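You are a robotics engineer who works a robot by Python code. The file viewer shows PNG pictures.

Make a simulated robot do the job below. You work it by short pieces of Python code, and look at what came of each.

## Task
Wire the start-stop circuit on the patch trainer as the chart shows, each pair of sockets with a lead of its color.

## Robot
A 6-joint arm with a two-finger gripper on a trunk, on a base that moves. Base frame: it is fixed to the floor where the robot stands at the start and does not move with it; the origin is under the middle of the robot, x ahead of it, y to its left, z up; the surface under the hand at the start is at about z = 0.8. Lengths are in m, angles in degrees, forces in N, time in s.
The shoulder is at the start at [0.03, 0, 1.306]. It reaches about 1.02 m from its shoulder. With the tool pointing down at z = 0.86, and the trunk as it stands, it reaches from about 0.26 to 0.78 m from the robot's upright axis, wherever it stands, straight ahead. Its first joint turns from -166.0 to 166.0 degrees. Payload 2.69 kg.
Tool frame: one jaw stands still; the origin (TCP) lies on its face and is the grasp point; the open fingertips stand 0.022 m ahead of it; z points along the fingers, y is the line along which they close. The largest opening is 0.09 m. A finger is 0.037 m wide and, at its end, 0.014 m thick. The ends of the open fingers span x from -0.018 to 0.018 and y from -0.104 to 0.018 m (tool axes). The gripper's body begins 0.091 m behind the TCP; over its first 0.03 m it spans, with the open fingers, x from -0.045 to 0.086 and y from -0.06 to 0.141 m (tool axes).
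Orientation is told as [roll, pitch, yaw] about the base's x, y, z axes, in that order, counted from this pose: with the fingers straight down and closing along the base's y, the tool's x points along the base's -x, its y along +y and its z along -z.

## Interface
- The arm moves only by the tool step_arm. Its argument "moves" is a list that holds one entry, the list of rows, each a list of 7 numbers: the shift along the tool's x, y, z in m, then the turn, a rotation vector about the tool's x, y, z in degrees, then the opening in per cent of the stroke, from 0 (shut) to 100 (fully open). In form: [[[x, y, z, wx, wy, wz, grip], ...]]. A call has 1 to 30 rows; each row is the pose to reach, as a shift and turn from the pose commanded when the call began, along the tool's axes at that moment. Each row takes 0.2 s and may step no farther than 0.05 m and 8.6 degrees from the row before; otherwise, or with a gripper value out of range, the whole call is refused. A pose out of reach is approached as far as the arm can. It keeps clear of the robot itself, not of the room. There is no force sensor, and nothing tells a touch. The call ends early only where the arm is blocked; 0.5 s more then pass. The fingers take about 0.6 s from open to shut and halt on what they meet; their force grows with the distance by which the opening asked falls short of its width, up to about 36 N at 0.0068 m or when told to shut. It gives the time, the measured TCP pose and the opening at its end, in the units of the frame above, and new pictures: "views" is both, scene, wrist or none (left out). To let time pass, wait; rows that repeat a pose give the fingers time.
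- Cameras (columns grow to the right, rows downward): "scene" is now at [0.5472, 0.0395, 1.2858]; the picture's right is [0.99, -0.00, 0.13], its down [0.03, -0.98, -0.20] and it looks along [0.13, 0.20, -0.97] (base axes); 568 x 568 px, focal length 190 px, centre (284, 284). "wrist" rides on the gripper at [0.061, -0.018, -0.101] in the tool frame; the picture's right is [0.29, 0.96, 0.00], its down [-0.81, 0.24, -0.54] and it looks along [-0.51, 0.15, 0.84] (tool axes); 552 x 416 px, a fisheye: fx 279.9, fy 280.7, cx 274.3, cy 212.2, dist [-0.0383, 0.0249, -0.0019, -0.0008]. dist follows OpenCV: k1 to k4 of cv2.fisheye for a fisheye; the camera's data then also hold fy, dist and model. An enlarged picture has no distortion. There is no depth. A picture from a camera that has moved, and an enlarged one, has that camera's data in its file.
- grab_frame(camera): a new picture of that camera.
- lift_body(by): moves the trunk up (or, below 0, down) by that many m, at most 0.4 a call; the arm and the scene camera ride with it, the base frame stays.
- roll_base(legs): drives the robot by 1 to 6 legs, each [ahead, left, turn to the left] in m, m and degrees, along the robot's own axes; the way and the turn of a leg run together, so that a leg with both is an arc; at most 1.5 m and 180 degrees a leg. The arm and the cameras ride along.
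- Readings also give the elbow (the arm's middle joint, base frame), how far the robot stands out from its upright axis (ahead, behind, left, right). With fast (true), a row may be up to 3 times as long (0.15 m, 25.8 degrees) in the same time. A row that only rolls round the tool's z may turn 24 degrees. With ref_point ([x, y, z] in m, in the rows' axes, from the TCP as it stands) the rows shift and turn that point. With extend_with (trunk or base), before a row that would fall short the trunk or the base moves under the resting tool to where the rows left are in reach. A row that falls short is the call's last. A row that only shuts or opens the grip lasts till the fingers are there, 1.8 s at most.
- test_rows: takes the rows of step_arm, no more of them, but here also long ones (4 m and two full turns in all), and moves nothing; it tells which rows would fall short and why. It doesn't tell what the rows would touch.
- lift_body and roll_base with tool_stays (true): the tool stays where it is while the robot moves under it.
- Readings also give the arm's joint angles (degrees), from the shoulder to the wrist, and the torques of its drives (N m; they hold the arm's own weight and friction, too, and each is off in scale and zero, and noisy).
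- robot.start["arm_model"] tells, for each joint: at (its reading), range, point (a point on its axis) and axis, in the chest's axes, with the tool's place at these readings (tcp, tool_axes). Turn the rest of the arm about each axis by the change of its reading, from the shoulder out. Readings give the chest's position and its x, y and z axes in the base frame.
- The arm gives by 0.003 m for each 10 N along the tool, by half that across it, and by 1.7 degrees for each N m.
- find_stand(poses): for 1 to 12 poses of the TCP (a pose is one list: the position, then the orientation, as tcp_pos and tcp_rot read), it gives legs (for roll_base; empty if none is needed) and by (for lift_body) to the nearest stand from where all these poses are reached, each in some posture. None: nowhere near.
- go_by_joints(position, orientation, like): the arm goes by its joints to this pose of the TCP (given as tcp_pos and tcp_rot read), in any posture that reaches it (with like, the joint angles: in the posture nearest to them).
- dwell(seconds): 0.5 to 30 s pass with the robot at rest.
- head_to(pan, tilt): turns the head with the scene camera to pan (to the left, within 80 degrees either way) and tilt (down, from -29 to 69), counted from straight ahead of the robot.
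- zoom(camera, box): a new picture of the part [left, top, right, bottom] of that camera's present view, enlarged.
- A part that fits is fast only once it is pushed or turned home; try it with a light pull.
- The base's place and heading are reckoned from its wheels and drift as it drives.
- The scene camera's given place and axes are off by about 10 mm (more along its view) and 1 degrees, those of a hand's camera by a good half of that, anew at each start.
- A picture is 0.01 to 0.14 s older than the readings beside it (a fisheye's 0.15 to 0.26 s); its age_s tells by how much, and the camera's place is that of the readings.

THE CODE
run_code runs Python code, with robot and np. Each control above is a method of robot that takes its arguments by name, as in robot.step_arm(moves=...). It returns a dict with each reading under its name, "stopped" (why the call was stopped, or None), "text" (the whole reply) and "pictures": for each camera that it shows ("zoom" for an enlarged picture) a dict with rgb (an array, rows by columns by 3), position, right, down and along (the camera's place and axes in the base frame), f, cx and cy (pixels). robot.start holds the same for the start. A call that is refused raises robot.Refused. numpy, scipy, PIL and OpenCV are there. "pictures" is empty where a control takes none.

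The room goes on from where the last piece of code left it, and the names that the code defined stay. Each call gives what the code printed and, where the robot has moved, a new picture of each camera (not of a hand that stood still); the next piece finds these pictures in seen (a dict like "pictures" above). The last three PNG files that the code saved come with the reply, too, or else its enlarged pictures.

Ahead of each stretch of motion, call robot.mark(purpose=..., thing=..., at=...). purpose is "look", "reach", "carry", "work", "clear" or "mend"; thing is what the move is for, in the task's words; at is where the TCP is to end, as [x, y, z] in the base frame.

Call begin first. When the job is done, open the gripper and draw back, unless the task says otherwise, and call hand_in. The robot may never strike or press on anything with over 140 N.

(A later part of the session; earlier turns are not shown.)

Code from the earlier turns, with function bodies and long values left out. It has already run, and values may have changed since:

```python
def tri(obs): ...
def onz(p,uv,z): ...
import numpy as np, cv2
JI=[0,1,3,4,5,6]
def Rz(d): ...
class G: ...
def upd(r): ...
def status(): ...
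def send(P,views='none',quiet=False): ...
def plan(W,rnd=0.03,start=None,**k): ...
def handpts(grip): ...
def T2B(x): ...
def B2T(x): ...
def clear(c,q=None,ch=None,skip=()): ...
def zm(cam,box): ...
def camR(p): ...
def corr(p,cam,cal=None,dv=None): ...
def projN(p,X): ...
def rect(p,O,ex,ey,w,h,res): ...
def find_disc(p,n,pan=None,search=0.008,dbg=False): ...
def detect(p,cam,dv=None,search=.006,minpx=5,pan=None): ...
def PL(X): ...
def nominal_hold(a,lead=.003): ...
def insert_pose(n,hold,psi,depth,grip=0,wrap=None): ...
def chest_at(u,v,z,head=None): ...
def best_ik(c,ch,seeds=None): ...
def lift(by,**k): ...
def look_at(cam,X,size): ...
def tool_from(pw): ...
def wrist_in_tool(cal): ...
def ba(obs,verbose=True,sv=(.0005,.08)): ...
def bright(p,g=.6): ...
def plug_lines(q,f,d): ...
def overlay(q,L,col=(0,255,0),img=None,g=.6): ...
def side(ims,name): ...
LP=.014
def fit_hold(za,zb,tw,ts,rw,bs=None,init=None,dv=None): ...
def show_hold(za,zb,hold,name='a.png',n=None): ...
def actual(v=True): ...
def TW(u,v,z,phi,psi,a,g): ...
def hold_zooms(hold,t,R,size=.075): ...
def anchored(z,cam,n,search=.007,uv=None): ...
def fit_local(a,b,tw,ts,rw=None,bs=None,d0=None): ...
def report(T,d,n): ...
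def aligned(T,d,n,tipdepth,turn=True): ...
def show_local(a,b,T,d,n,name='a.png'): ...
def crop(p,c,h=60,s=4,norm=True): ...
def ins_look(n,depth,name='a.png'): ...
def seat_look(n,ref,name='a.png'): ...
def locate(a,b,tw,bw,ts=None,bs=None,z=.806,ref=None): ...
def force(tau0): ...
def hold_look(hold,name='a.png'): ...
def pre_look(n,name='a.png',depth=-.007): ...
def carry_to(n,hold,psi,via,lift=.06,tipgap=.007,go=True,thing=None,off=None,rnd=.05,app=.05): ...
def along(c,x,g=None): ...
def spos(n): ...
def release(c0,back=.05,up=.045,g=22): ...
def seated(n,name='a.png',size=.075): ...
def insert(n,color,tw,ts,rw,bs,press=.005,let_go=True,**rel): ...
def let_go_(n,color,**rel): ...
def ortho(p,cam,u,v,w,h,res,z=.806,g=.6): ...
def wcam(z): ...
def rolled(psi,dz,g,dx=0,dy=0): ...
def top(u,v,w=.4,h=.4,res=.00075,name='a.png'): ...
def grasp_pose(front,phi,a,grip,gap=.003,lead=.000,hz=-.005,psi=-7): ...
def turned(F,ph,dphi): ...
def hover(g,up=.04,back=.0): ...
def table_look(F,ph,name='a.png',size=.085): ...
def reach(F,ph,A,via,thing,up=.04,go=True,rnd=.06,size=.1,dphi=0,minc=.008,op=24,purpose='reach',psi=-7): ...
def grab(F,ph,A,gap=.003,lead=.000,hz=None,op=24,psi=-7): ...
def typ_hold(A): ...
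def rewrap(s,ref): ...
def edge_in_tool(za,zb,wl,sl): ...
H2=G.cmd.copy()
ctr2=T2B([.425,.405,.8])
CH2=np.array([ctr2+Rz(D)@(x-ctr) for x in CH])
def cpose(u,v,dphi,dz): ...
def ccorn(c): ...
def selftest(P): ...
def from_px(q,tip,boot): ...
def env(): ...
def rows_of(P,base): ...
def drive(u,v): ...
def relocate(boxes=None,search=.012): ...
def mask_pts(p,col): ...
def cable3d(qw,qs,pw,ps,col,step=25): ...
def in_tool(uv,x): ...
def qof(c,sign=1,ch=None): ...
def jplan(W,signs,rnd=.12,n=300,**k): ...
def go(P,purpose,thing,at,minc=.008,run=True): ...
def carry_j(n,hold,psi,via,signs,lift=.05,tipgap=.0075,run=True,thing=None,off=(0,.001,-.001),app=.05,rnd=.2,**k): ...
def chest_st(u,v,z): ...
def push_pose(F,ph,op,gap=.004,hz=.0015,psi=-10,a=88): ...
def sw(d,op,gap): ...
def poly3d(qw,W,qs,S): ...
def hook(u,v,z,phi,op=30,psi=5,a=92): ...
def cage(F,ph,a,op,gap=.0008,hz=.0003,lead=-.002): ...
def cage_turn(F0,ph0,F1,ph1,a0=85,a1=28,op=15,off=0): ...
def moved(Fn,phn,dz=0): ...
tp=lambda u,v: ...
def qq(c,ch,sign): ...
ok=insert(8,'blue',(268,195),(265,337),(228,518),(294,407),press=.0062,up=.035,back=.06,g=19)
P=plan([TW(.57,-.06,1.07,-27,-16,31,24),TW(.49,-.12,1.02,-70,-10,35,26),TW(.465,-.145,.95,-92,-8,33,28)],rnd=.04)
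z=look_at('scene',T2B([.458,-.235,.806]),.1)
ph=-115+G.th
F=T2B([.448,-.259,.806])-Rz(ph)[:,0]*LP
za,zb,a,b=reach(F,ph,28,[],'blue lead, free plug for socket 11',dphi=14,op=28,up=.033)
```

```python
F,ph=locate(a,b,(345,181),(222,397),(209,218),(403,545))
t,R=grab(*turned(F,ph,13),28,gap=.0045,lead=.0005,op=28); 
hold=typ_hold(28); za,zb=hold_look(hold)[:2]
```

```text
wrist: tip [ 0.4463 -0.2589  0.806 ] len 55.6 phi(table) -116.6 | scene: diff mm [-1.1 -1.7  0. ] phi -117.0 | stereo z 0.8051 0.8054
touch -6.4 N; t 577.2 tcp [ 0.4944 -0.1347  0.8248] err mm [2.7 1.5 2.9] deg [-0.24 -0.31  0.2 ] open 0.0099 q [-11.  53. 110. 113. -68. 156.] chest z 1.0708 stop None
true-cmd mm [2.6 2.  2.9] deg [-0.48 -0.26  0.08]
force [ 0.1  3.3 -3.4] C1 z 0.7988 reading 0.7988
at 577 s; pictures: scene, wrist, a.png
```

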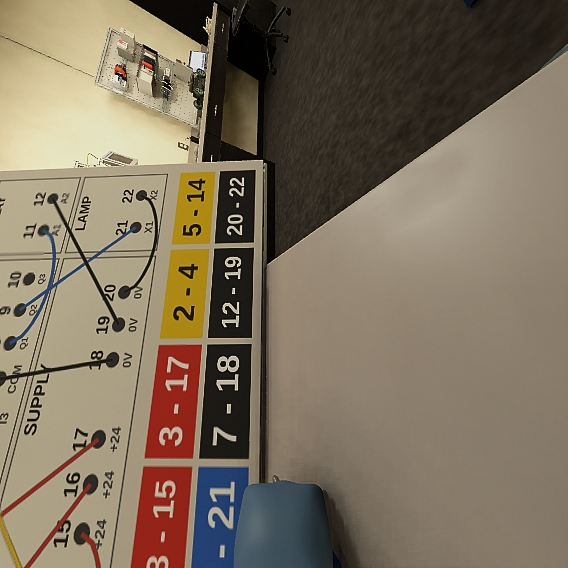

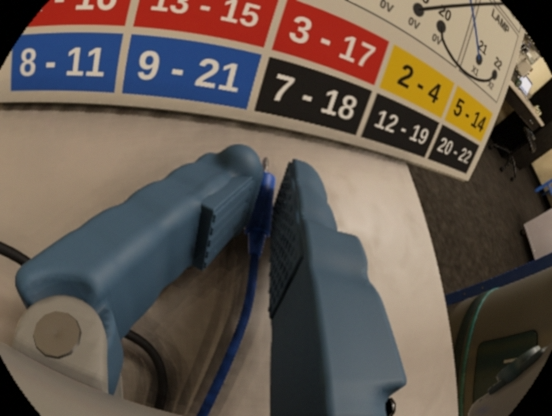

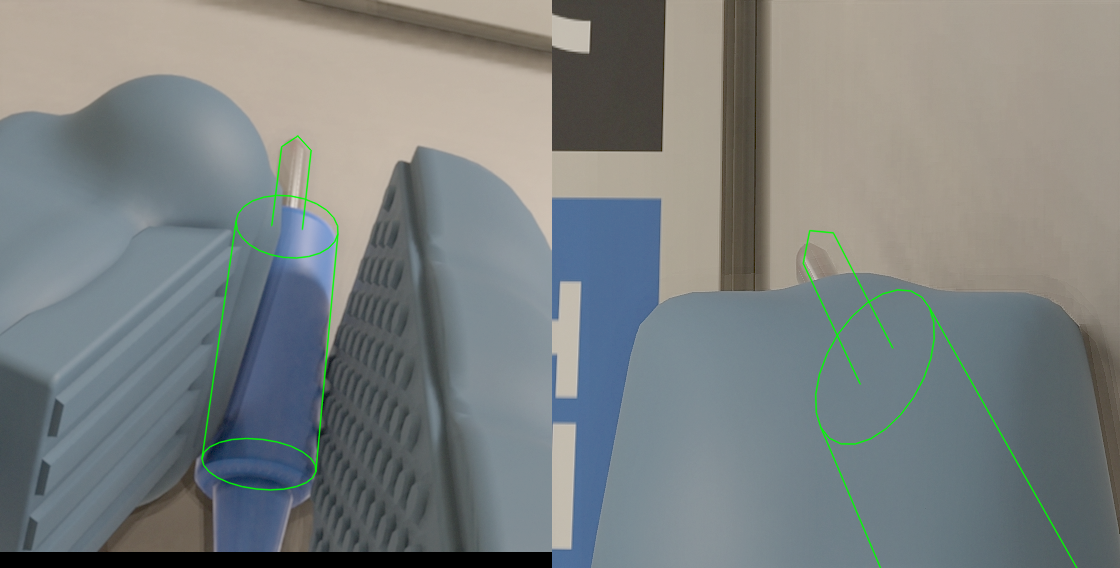

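```python
hold=fit_hold(za,zb,(296,141),(254,245),(253,484),init=hold)
for psi in(-14,-20,-28):
    s=insert_pose(11,hold,psi,0);print(psi,np.round(qof(s,-1)[JI]),{k:round(v*1000) for k,v in clear(s).items() if v<.03})
via=[TW(.44,-.195,.90,-101,-10,30,0),TW(.475,-.195,1.02,-62,-16,30,0),TW(.575,-.18,1.04,-15,-18,28,0)]
P,Q=carry_to(11,hold,-17,via,lift=.025,go=False,rnd=.04);print(np.round(Q[::2][:,JI]),selftest(P))
```

```text
hold f mm [-2.6 -7.9 32.7] alpha 32.2 yaw -3.6 res [ 1.3 -1.8  1.6  0.6  0.   0. ]
-14 [  3.  27. 115.  -6. -21. 168.] {('fix', 'panel'): -2, ('mov', 'panel'): -3, ('fix', 'p12'): 19, ('fix', 'relay'): 3, ('mov', 'relay'): 12}
-20 [  1.  27. 116.   6. -24. 153.] {('fix', 'panel'): -2, ('mov', 'panel'): -3, ('fix', 'p12'): 19, ('fix', 'relay'): 2, ('mov', 'relay'): 16}
-28 [ -1.  28. 116.  17. -28. 138.] {('fix', 'panel'): -2, ('mov', 'panel'): -3, ('fix', 'p12'): 19, ('fix', 'relay'): 5, ('mov', 'relay'): 21}
rows 17 ikerr 0.0000 margin 10 maxdq 16 qend [  2.  25. 119.  -1. -24. 161.] min elbow 111 min|j6| 24
  near: fix/relay 12@16, mov/panel 17@16, mov/relay 18@16, fix/p12 18@15, fix/panel 18@16
[[-11.  52. 111. 114. -68. 154.]
 [-14.  40. 118. 114. -68. 146.]
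 [-15.  30. 126. 104. -64. 138.]
 [-14.  21. 132.  93. -59. 131.]
 [-12.  17. 135.  77. -51. 130.]
 [ -7.  15. 137.  54. -43. 135.]
 [ -0.  15. 135.  26. -35. 146.]
 [  3.  21. 125.   1. -27. 160.]
 [  2.  25. 119.  -1. -24. 161.]] True
at 577 s; pictures: scene, wrist
```

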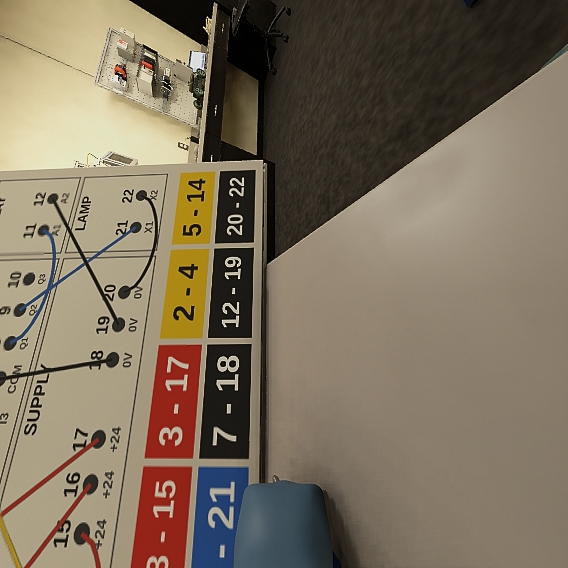

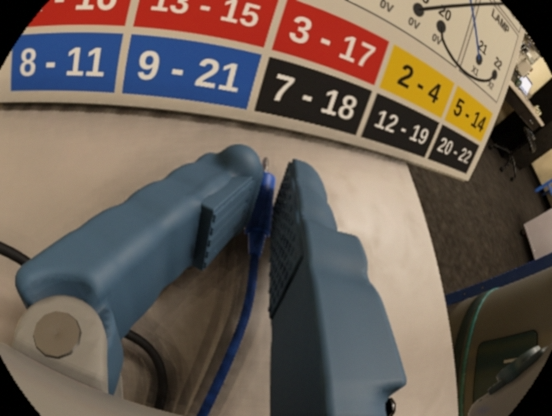

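```python
h1=typ_hold(28);p_=hold[1]+h1[1];hold=(hold[0],p_/np.linalg.norm(p_))
via=[TW(.44,-.195,.90,-101,-10,30,0),TW(.475,-.195,1.02,-62,-20,30,0),TW(.575,-.172,1.04,-15,-28,28,0)]
za,zb,a,b=carry_to(11,hold,-30,via,lift=.025,rnd=.04,thing='blue lead, plug for socket 11',off=np.array([.0005,.003,.0005]))
```

```text
rows 18 ikerr 0.0000 margin 11 maxdq 13 qend [ -0.  26. 121.  12. -34. 140.] min elbow 111 min|j6| 34
  near: fix/relay 13@17, fix/p12 16@17
t 581.5 tcp [ 0.6924 -0.0395  1.0257] err mm [0.1 3.7 1.9] deg [-0.28 -0.25 -0.33] open 0.0099 q [ -1.  26. 122.  14. -35. 139.] chest z 1.0708 stop None
wrist disc off mm [-3.3 -0.2] inl 58; scene disc off mm [-0.5  0.5] inl 56;
at 581 s; pictures: scene, wrist, a.png, b.png
```

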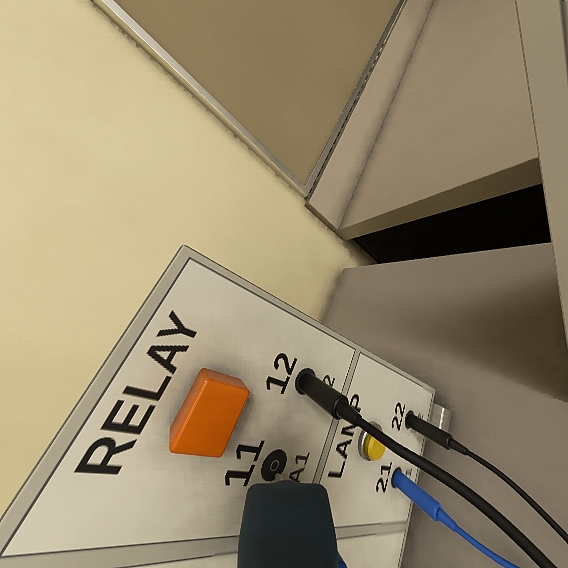

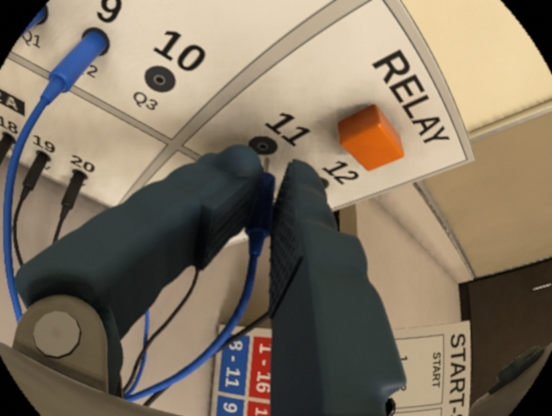

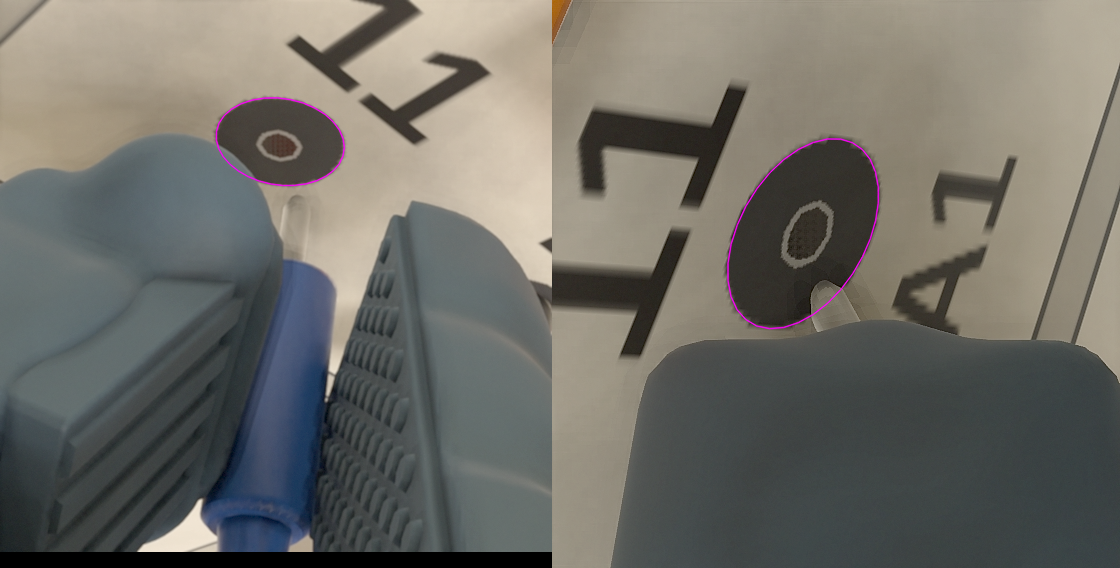

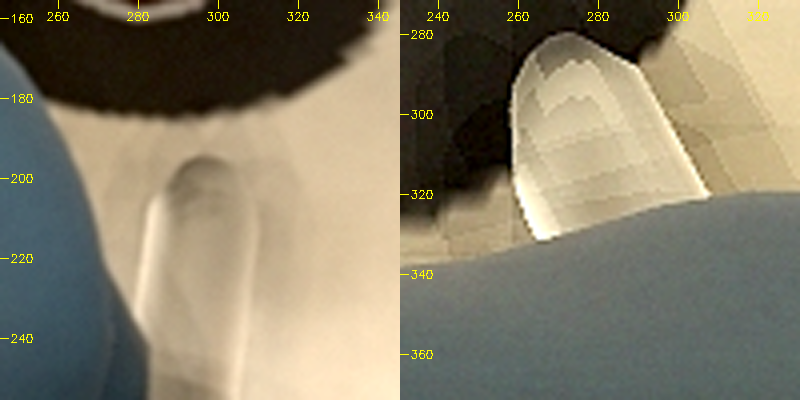

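```python
T_,d_=fit_local(a,b,(296,196),(270,282),(256,520),(286,323));report(T_,d_,11)
```

```text
res [ 5.4 -5.7  1.2  5.1  0.   0.4  0.1 -2.5  5.2]
tip: depth -8.9 left -1.5 up 3.8 mm; axis left 0.0 up 1.7 deg
at 581 s; pictures: none, as the robot has not moved
```

```python
upd(robot.dwell(seconds=.5))
za,zb,a,b=pre_look(11)
```

```text
wrist disc off mm [-1.4  0.9] inl 54; scene disc off mm [-0.3  0.5] inl 55;
at 582 s; pictures: scene, wrist, a.png, b.png
```

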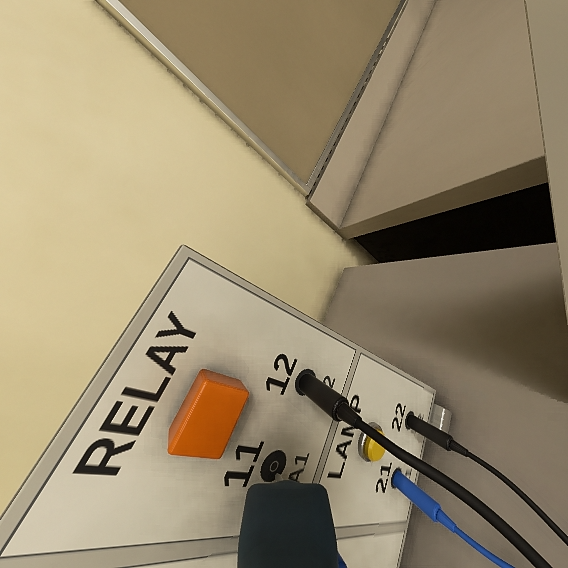

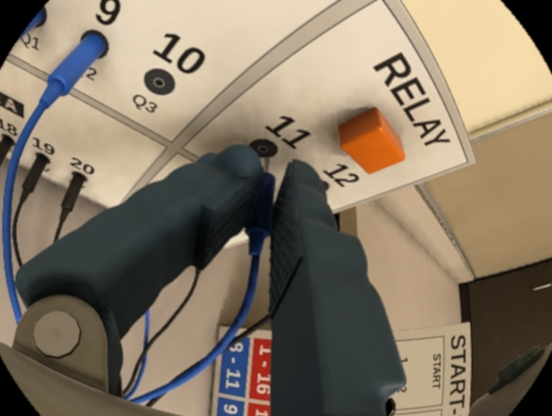

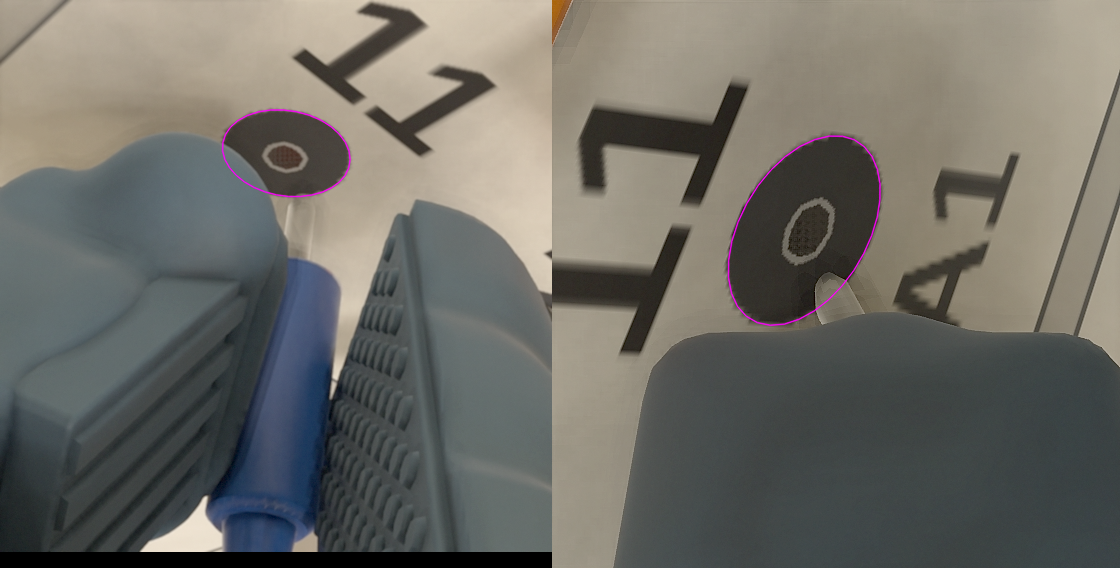

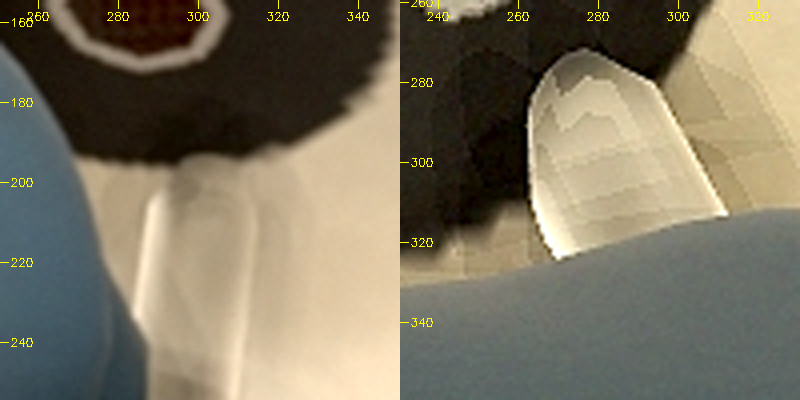

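```python
import inspect
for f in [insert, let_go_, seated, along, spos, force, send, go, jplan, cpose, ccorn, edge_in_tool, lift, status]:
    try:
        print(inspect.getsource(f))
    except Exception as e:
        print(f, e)
status()
```

```text
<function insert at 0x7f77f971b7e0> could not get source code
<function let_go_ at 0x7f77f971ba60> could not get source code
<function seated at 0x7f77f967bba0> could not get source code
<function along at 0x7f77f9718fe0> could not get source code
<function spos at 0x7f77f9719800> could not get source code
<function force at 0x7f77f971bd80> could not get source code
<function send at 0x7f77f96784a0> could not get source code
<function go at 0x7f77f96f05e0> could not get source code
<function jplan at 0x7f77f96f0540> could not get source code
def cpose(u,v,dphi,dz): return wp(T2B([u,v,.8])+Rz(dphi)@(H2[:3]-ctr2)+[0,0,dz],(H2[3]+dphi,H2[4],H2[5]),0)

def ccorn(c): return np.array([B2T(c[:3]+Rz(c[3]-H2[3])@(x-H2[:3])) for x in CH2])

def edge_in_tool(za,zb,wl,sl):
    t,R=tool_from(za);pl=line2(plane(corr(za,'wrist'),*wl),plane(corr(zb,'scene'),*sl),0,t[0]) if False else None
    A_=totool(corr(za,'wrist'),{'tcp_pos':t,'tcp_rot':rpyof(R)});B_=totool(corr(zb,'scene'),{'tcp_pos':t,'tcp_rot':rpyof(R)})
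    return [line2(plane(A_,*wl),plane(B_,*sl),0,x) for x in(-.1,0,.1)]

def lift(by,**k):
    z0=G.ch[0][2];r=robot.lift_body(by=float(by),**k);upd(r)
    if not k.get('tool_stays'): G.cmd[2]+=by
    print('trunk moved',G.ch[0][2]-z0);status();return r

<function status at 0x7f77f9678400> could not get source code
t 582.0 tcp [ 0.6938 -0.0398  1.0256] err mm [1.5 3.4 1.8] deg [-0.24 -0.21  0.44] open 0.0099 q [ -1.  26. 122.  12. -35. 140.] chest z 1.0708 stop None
at 582 s; pictures: none, as the robot has not moved
```

```python
import re
src={}
for i in range(1,15):
    try: src[i]=open(f'/workdir/lib{i}.py').read()
    except Exception as e: print(i,e)
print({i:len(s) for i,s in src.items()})
def show(name):
    last=None
    for i,s in src.items():
        for m in re.finditer(r'^def '+name+r'\(.*?(?=^\S|\Z)',s,flags=re.S|re.M):
            last=(i,m.group(0))
    print('#',name,last[0] if last else None); 
    if last: print(last[1])
for n in ['insert','let_go_','seated','along','spos','force','send','go','jplan','qof','plan','check','selftest','pre_look']: show(n)
```

```text
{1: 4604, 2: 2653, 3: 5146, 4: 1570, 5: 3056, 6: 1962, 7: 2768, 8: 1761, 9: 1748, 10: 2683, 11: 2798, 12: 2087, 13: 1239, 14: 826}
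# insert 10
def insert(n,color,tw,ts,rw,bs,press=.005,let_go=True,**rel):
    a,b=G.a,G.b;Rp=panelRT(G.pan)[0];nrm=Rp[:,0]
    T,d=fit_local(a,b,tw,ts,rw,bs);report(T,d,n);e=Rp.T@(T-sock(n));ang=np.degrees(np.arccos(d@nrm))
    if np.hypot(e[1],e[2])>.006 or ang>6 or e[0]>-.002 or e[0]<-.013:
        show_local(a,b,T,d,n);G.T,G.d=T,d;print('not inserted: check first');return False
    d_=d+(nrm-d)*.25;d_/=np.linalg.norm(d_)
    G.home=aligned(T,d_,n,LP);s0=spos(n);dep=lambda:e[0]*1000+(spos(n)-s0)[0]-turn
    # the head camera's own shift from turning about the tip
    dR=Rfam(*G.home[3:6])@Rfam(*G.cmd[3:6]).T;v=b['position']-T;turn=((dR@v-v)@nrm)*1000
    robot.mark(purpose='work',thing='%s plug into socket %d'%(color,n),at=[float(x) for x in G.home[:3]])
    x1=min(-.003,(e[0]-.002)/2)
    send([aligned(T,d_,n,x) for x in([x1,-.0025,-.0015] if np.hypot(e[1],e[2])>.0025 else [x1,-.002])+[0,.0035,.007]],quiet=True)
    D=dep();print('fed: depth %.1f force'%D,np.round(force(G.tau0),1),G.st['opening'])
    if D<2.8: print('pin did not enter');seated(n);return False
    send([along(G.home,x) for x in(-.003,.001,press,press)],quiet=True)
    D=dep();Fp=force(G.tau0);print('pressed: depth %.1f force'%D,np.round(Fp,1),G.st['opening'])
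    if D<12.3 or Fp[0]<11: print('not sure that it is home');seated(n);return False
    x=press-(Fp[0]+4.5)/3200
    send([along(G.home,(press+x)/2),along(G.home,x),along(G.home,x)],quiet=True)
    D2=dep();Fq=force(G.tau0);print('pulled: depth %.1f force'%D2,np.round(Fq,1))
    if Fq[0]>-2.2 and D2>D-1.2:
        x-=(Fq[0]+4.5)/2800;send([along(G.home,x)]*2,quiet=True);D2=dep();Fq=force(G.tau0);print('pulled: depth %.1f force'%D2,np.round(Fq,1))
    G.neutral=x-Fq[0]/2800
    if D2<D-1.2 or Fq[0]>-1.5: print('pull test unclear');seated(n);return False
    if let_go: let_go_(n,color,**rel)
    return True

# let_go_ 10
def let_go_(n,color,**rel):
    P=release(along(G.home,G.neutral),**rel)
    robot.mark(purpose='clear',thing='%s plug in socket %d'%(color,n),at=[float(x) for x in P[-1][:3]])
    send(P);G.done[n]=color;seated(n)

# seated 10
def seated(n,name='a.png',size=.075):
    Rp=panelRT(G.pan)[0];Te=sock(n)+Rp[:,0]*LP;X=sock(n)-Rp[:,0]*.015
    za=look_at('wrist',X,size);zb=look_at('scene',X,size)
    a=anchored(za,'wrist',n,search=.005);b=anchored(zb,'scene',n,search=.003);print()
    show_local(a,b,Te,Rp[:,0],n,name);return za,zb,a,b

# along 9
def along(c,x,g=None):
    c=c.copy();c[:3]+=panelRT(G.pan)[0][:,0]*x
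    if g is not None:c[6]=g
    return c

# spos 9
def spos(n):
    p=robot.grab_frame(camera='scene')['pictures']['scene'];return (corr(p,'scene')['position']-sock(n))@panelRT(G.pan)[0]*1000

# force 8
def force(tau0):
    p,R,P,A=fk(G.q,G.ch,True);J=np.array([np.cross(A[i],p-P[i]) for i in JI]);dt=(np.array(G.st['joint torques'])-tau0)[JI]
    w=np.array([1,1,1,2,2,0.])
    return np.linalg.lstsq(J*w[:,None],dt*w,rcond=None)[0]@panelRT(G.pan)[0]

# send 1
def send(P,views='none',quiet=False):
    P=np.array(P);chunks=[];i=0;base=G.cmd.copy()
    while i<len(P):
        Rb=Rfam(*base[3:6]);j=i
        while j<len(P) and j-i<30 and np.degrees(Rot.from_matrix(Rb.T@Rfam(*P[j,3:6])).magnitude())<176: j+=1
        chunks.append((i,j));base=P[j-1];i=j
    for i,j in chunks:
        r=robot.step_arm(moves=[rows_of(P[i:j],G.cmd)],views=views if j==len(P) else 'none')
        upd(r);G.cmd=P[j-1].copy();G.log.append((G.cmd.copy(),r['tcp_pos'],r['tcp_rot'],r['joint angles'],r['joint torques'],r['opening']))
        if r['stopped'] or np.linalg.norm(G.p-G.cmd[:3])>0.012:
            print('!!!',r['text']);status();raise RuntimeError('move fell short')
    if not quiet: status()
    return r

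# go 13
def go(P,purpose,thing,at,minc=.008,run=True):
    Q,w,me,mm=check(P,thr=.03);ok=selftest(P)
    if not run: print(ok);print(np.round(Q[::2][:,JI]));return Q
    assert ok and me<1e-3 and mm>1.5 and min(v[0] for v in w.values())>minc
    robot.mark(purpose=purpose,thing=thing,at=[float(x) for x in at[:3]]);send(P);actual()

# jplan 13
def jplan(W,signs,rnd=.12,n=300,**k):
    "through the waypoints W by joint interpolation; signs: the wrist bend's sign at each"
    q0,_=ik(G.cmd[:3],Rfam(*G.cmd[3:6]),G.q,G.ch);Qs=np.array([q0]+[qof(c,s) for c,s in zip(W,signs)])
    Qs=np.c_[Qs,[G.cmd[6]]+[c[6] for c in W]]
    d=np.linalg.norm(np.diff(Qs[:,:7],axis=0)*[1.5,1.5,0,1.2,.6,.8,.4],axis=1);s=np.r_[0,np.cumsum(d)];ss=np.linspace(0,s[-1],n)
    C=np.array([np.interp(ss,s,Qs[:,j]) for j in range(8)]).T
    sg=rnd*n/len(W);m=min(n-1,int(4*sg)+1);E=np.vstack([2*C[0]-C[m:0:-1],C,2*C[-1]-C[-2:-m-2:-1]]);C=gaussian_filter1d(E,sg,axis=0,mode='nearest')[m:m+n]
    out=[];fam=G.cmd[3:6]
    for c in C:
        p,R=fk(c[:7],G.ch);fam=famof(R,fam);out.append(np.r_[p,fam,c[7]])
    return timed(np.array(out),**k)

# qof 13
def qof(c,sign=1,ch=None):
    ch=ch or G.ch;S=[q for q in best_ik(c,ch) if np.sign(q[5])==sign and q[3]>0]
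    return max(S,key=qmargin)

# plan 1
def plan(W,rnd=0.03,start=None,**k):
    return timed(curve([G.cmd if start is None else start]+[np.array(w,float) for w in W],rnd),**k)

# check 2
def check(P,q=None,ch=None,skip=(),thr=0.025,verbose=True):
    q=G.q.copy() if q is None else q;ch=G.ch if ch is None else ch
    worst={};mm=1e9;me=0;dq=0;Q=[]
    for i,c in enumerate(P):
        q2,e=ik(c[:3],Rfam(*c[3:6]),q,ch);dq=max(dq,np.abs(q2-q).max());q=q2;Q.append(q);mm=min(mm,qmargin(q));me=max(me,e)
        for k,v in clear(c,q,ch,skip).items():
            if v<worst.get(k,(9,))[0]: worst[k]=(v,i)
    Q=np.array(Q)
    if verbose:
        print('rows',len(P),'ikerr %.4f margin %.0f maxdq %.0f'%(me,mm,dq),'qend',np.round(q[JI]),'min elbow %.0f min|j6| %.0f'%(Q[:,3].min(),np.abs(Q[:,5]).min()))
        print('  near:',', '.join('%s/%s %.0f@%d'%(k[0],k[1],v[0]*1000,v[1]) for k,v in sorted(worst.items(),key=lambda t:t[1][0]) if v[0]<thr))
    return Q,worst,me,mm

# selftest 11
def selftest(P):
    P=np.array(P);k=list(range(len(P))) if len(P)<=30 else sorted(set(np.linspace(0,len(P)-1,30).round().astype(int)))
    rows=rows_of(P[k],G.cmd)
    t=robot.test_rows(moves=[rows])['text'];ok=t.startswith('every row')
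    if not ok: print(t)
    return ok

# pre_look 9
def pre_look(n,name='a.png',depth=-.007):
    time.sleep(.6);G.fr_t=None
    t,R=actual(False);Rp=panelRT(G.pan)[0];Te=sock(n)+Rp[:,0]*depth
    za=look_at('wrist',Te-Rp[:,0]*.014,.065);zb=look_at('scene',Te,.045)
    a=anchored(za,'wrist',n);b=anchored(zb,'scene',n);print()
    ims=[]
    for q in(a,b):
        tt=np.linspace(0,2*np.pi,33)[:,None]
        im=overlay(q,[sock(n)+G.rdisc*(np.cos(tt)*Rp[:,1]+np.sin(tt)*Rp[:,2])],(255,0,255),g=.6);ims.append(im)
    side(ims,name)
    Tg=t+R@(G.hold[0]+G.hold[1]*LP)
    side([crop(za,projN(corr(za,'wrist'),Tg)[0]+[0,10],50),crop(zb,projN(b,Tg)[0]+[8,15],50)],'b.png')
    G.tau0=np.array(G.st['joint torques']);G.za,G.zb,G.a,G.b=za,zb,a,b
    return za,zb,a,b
at 582 s; pictures: none, as the robot has not moved
```

```python
ok=insert(11,'blue',(301,195),(274,274),(260,517),(290,315),press=.0062,up=.025,back=.06,g=21);print(ok)
```

```text
res [ 0.7  0.3 -2.1  1.8  0.   0.1  0.  -1.5  2.9]
tip: depth -7.5 left -1.3 up 2.8 mm; axis left 0.0 up 0.3 deg
fed: depth 5.6 force [5.2 0.3 1.8] 0.0099
pressed: depth 14.6 force [19.5 -2.1  1.1] 0.0096
pulled: depth 13.8 force [-4.6  1.6  1.4]
t 587.4 tcp [ 0.654  -0.0374  1.0464] err mm [1.3 2.7 1.7] deg [-0.08 -0.44  0.55] open 0.019 q [ -1.  20. 128.  13. -35. 139.] chest z 1.0708 stop None
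wrist disc off mm [-0.7  2.6] inl 38; scene disc off mm [-0.2  0.5] inl 39; 
True
at 587 s; pictures: scene, wrist, a.png
```

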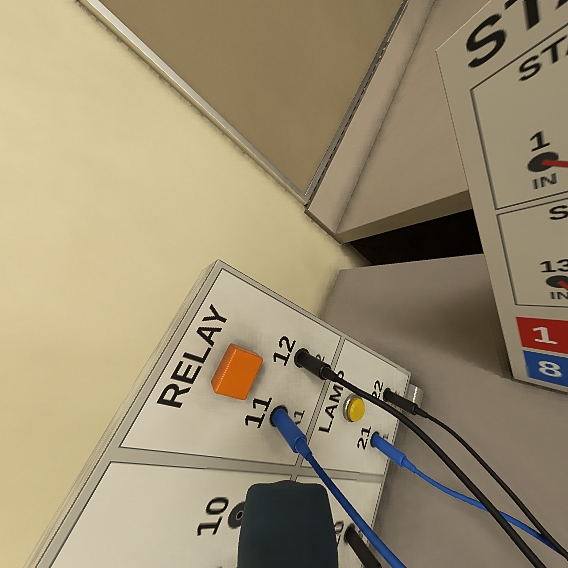

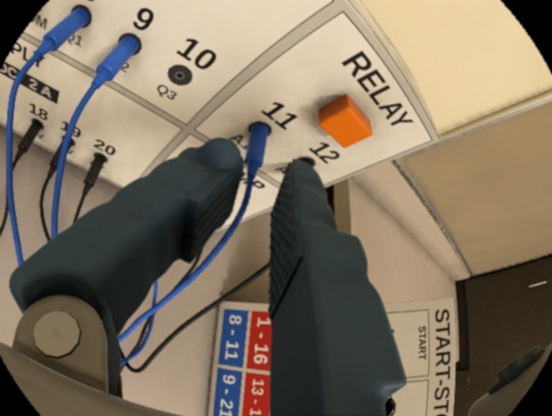

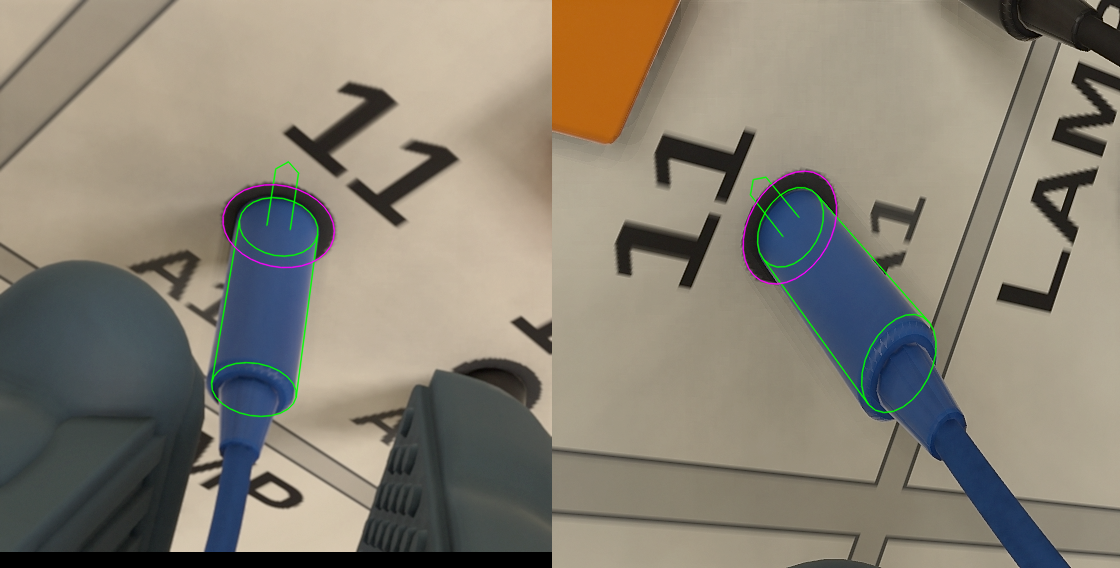

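```python
for n in ['clear','TW','wp','T2B','B2T','top','look_at','zm','side','drive','relocate','chest_st','best_ik','timed','curve','actual','corr','onz','tri','release','Rfam','famof','upd']: show(n)
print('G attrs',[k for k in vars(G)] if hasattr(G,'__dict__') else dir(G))
np.set_printoptions(precision=4,suppress=True,linewidth=160)
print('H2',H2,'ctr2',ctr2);print('CH2',np.array(CH2));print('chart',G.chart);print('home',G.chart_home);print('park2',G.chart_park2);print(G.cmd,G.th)
```

```text
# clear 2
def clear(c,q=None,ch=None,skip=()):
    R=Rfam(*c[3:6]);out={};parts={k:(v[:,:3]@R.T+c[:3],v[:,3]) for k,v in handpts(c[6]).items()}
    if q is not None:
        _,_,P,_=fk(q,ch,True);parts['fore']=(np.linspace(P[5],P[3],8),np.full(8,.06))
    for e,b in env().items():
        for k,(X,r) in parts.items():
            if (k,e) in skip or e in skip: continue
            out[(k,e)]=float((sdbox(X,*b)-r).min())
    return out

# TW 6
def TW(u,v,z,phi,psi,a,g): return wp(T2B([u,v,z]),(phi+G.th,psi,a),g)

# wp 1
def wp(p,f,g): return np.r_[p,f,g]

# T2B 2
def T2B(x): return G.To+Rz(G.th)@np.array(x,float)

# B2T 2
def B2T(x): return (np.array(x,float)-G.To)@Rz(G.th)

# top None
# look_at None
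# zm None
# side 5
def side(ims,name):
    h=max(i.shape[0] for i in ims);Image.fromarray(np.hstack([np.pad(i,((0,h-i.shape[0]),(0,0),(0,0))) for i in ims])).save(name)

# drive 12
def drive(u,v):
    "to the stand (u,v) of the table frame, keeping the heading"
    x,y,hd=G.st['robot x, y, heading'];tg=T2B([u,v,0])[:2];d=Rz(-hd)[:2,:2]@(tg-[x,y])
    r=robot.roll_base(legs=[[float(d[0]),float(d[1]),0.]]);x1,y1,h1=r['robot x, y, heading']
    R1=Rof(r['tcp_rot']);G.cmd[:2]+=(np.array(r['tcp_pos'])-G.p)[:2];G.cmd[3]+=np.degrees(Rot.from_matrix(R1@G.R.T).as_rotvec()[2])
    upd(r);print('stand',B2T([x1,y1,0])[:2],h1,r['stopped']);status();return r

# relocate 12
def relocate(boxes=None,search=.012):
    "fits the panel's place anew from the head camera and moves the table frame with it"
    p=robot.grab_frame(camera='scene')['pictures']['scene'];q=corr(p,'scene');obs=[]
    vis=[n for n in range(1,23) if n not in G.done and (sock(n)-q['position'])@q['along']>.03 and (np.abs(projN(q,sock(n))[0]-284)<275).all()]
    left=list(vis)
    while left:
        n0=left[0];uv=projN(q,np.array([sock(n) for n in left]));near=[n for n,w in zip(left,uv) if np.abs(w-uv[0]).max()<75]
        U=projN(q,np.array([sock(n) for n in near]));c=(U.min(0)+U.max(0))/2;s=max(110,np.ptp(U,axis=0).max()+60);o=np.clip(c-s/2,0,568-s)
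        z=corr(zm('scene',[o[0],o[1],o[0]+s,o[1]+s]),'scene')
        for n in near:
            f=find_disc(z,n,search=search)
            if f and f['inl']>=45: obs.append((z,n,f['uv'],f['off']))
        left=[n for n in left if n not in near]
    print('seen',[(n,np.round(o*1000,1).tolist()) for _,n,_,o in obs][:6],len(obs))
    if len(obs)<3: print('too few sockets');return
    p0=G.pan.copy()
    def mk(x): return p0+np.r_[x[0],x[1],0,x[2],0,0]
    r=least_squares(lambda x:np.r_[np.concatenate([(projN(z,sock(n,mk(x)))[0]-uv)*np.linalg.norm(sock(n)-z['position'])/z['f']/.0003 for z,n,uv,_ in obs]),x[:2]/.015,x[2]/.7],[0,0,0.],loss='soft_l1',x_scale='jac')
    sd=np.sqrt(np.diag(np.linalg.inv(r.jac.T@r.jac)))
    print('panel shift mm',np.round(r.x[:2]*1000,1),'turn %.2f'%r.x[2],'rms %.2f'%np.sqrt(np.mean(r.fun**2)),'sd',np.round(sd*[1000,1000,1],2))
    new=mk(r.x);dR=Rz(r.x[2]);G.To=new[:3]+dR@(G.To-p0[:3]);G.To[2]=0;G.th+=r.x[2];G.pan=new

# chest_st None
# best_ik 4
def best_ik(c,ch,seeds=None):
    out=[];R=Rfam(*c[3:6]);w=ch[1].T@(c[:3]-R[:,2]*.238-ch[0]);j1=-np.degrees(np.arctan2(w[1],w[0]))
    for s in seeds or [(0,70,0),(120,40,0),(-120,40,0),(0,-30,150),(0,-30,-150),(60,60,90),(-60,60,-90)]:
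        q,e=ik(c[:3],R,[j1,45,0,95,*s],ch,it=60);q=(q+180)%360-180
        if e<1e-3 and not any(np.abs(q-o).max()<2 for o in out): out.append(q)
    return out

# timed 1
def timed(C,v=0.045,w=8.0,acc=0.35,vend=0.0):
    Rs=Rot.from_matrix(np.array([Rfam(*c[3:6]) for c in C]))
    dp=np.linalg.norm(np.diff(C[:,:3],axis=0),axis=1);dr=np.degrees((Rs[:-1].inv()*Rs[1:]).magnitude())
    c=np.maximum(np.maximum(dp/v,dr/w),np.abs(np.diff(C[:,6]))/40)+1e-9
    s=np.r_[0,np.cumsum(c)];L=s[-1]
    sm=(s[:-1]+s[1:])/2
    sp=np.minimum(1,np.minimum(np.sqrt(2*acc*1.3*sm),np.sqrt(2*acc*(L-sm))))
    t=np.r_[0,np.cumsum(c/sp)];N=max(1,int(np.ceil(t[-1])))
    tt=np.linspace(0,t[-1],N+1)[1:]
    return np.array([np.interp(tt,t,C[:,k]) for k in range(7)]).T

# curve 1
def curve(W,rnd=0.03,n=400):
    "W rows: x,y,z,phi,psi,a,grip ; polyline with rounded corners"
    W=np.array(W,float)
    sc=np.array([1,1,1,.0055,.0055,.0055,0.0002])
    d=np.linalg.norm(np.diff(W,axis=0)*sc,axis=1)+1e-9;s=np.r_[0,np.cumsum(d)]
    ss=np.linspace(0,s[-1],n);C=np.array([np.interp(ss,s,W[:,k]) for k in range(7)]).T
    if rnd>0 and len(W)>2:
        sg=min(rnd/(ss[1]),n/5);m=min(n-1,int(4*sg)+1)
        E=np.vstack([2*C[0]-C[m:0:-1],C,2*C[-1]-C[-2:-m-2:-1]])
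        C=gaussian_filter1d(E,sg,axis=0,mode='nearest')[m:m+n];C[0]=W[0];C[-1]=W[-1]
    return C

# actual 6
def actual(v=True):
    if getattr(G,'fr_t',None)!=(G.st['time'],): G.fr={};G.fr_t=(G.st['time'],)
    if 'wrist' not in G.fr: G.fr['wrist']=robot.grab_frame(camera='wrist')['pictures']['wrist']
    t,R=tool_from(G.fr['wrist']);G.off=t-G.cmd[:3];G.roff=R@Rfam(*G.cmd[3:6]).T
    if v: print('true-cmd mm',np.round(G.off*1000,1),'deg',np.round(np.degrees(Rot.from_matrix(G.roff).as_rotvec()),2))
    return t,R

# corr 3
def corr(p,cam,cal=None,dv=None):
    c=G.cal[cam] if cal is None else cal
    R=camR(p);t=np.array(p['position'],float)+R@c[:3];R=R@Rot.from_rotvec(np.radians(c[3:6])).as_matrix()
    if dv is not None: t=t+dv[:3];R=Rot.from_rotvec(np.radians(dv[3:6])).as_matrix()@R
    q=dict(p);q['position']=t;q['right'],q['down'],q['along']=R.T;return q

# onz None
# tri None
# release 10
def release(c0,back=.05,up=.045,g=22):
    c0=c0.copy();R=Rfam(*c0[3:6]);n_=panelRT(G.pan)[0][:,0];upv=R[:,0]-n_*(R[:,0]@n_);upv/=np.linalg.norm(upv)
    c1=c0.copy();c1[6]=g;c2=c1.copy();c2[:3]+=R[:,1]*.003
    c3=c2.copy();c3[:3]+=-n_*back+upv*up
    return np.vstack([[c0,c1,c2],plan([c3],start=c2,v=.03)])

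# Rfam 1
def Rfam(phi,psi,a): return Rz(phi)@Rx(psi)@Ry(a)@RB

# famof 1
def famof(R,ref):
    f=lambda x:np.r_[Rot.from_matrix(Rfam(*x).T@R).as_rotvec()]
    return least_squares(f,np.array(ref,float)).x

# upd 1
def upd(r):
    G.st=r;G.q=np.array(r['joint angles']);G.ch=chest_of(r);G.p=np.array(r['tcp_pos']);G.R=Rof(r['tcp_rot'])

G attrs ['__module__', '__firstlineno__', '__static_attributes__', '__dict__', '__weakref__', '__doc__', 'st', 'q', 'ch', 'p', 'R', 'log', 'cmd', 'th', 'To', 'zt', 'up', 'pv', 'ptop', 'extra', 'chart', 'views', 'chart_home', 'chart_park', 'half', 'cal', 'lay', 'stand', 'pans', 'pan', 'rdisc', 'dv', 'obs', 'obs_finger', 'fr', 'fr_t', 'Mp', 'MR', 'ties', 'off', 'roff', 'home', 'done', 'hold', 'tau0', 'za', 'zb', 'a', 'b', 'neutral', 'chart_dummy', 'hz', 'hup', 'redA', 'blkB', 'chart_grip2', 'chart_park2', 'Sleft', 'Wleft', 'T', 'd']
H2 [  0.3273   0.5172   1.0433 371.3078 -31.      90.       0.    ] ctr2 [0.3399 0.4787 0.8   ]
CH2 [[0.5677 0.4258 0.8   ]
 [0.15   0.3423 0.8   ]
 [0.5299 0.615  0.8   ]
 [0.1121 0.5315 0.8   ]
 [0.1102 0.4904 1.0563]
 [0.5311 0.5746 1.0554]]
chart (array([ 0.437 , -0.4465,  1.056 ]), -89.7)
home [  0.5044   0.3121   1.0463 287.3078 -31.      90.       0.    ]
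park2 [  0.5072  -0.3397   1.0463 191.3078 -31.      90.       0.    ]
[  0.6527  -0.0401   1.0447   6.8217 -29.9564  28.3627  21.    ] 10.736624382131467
at 587 s; pictures: none, as the robot has not moved
```

```python
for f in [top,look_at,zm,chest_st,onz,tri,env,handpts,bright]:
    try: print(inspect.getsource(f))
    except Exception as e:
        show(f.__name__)
import os
print(sorted(os.listdir('/workdir')))
print(G.extra, G.chart_grip2, G.chart_dummy)
print(G.st['text'])
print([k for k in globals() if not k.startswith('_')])
```

```text
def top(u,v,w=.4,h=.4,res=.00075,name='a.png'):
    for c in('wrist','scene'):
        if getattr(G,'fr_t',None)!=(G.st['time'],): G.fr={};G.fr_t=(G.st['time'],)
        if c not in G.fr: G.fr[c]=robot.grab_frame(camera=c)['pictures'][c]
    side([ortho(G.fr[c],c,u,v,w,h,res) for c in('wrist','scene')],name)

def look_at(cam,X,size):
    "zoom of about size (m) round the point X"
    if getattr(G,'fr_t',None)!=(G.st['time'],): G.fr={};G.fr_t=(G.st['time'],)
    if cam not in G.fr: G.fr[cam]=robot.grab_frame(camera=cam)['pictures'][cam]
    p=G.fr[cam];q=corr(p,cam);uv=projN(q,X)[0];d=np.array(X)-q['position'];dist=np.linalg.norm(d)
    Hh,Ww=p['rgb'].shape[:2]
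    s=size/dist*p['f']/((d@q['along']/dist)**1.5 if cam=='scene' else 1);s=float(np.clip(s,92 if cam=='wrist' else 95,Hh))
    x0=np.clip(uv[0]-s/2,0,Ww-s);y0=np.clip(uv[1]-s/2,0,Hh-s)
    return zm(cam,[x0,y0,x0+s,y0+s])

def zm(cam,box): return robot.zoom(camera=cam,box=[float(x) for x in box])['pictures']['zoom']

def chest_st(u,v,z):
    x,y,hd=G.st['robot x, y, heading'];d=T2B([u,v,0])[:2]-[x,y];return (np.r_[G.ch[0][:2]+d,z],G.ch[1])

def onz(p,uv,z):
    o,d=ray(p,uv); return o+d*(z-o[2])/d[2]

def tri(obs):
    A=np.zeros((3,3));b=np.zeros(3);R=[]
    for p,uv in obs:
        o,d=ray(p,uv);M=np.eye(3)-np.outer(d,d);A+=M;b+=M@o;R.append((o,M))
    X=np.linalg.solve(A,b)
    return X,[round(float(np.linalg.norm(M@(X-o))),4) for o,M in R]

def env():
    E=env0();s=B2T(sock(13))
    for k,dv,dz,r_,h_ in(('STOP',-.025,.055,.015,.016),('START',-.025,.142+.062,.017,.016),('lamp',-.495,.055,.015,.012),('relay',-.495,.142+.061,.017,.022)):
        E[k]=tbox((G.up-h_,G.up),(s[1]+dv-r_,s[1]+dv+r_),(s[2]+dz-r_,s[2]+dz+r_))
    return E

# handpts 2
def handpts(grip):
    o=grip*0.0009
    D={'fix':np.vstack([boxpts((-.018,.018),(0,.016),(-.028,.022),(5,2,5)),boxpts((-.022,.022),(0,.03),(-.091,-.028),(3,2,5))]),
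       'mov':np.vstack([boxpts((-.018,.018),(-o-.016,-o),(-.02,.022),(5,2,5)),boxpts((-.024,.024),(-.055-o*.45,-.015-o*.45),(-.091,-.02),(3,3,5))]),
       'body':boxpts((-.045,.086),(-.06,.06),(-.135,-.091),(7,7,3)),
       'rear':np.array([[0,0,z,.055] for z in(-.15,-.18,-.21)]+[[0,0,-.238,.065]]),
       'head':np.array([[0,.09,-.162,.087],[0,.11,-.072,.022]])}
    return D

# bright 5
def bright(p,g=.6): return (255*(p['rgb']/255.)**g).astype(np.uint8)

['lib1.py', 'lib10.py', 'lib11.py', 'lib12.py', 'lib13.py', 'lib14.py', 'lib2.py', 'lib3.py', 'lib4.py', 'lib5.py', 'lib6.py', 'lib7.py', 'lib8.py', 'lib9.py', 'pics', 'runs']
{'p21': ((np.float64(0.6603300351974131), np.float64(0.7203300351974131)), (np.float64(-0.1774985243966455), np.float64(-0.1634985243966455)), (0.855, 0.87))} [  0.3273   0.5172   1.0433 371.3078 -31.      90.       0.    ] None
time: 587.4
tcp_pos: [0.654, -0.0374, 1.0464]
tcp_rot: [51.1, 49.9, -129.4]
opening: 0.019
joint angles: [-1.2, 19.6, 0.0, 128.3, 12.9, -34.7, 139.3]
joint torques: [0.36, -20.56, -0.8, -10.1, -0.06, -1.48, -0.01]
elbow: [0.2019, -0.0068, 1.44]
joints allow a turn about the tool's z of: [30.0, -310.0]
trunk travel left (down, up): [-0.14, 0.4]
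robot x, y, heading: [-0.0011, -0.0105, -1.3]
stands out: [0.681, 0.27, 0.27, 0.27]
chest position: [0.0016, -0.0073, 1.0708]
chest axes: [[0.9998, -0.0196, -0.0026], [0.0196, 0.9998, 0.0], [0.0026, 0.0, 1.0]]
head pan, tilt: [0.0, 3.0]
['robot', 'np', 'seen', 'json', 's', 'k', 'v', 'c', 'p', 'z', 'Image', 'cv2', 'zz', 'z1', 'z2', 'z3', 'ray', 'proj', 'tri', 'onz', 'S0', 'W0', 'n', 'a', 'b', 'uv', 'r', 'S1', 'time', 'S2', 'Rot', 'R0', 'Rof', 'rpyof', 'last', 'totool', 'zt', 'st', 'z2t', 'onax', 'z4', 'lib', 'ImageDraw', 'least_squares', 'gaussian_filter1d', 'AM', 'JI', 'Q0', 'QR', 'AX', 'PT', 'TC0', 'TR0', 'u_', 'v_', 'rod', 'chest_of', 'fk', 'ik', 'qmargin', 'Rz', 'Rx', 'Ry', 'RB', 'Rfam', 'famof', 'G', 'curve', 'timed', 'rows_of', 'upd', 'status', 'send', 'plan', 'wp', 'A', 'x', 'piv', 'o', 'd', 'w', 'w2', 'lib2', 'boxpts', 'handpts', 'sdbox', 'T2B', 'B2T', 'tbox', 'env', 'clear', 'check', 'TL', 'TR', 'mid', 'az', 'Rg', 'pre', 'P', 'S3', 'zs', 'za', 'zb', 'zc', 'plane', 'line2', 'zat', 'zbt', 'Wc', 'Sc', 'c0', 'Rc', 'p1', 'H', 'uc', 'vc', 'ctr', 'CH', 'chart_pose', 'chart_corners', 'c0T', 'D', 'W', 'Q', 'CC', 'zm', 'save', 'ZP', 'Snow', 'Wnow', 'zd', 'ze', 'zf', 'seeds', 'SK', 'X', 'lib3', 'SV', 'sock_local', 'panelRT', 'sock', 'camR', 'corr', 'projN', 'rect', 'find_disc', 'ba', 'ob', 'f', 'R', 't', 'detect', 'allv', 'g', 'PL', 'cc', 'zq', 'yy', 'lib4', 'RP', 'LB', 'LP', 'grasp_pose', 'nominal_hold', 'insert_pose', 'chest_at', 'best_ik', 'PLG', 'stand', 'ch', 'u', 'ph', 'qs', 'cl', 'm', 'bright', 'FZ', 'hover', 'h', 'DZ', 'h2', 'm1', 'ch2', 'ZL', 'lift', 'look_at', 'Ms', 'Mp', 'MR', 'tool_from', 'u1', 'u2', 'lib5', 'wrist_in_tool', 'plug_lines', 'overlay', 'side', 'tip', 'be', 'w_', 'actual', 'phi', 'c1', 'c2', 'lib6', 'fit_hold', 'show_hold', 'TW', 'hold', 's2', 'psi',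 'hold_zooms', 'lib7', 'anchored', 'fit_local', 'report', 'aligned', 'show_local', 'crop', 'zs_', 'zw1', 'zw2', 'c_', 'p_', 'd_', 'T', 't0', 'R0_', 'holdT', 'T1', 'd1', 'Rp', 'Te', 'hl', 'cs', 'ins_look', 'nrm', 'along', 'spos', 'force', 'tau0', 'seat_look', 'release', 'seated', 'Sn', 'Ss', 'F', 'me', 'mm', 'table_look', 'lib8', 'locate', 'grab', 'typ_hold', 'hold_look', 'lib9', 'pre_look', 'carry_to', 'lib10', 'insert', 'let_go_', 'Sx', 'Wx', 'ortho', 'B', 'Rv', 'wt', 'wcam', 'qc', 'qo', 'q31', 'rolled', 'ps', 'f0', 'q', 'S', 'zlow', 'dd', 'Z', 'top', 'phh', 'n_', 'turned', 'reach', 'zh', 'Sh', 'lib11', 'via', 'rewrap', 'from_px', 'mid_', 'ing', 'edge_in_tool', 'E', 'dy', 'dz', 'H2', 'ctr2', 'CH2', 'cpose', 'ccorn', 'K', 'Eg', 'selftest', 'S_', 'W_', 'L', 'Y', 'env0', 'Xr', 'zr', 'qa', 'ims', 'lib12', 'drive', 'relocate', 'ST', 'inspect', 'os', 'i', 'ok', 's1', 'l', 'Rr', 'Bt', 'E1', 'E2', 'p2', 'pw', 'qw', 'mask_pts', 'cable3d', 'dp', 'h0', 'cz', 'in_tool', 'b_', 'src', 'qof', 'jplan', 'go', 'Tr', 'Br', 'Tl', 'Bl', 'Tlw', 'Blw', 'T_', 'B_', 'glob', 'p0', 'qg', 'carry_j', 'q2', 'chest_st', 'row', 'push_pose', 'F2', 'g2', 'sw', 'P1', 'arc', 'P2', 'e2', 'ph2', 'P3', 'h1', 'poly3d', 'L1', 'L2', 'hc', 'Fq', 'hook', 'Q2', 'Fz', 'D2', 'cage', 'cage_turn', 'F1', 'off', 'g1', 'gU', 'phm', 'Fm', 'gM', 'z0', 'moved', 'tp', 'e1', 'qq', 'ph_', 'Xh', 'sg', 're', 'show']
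at 587 s; pictures: none, as the robot has not moved
```

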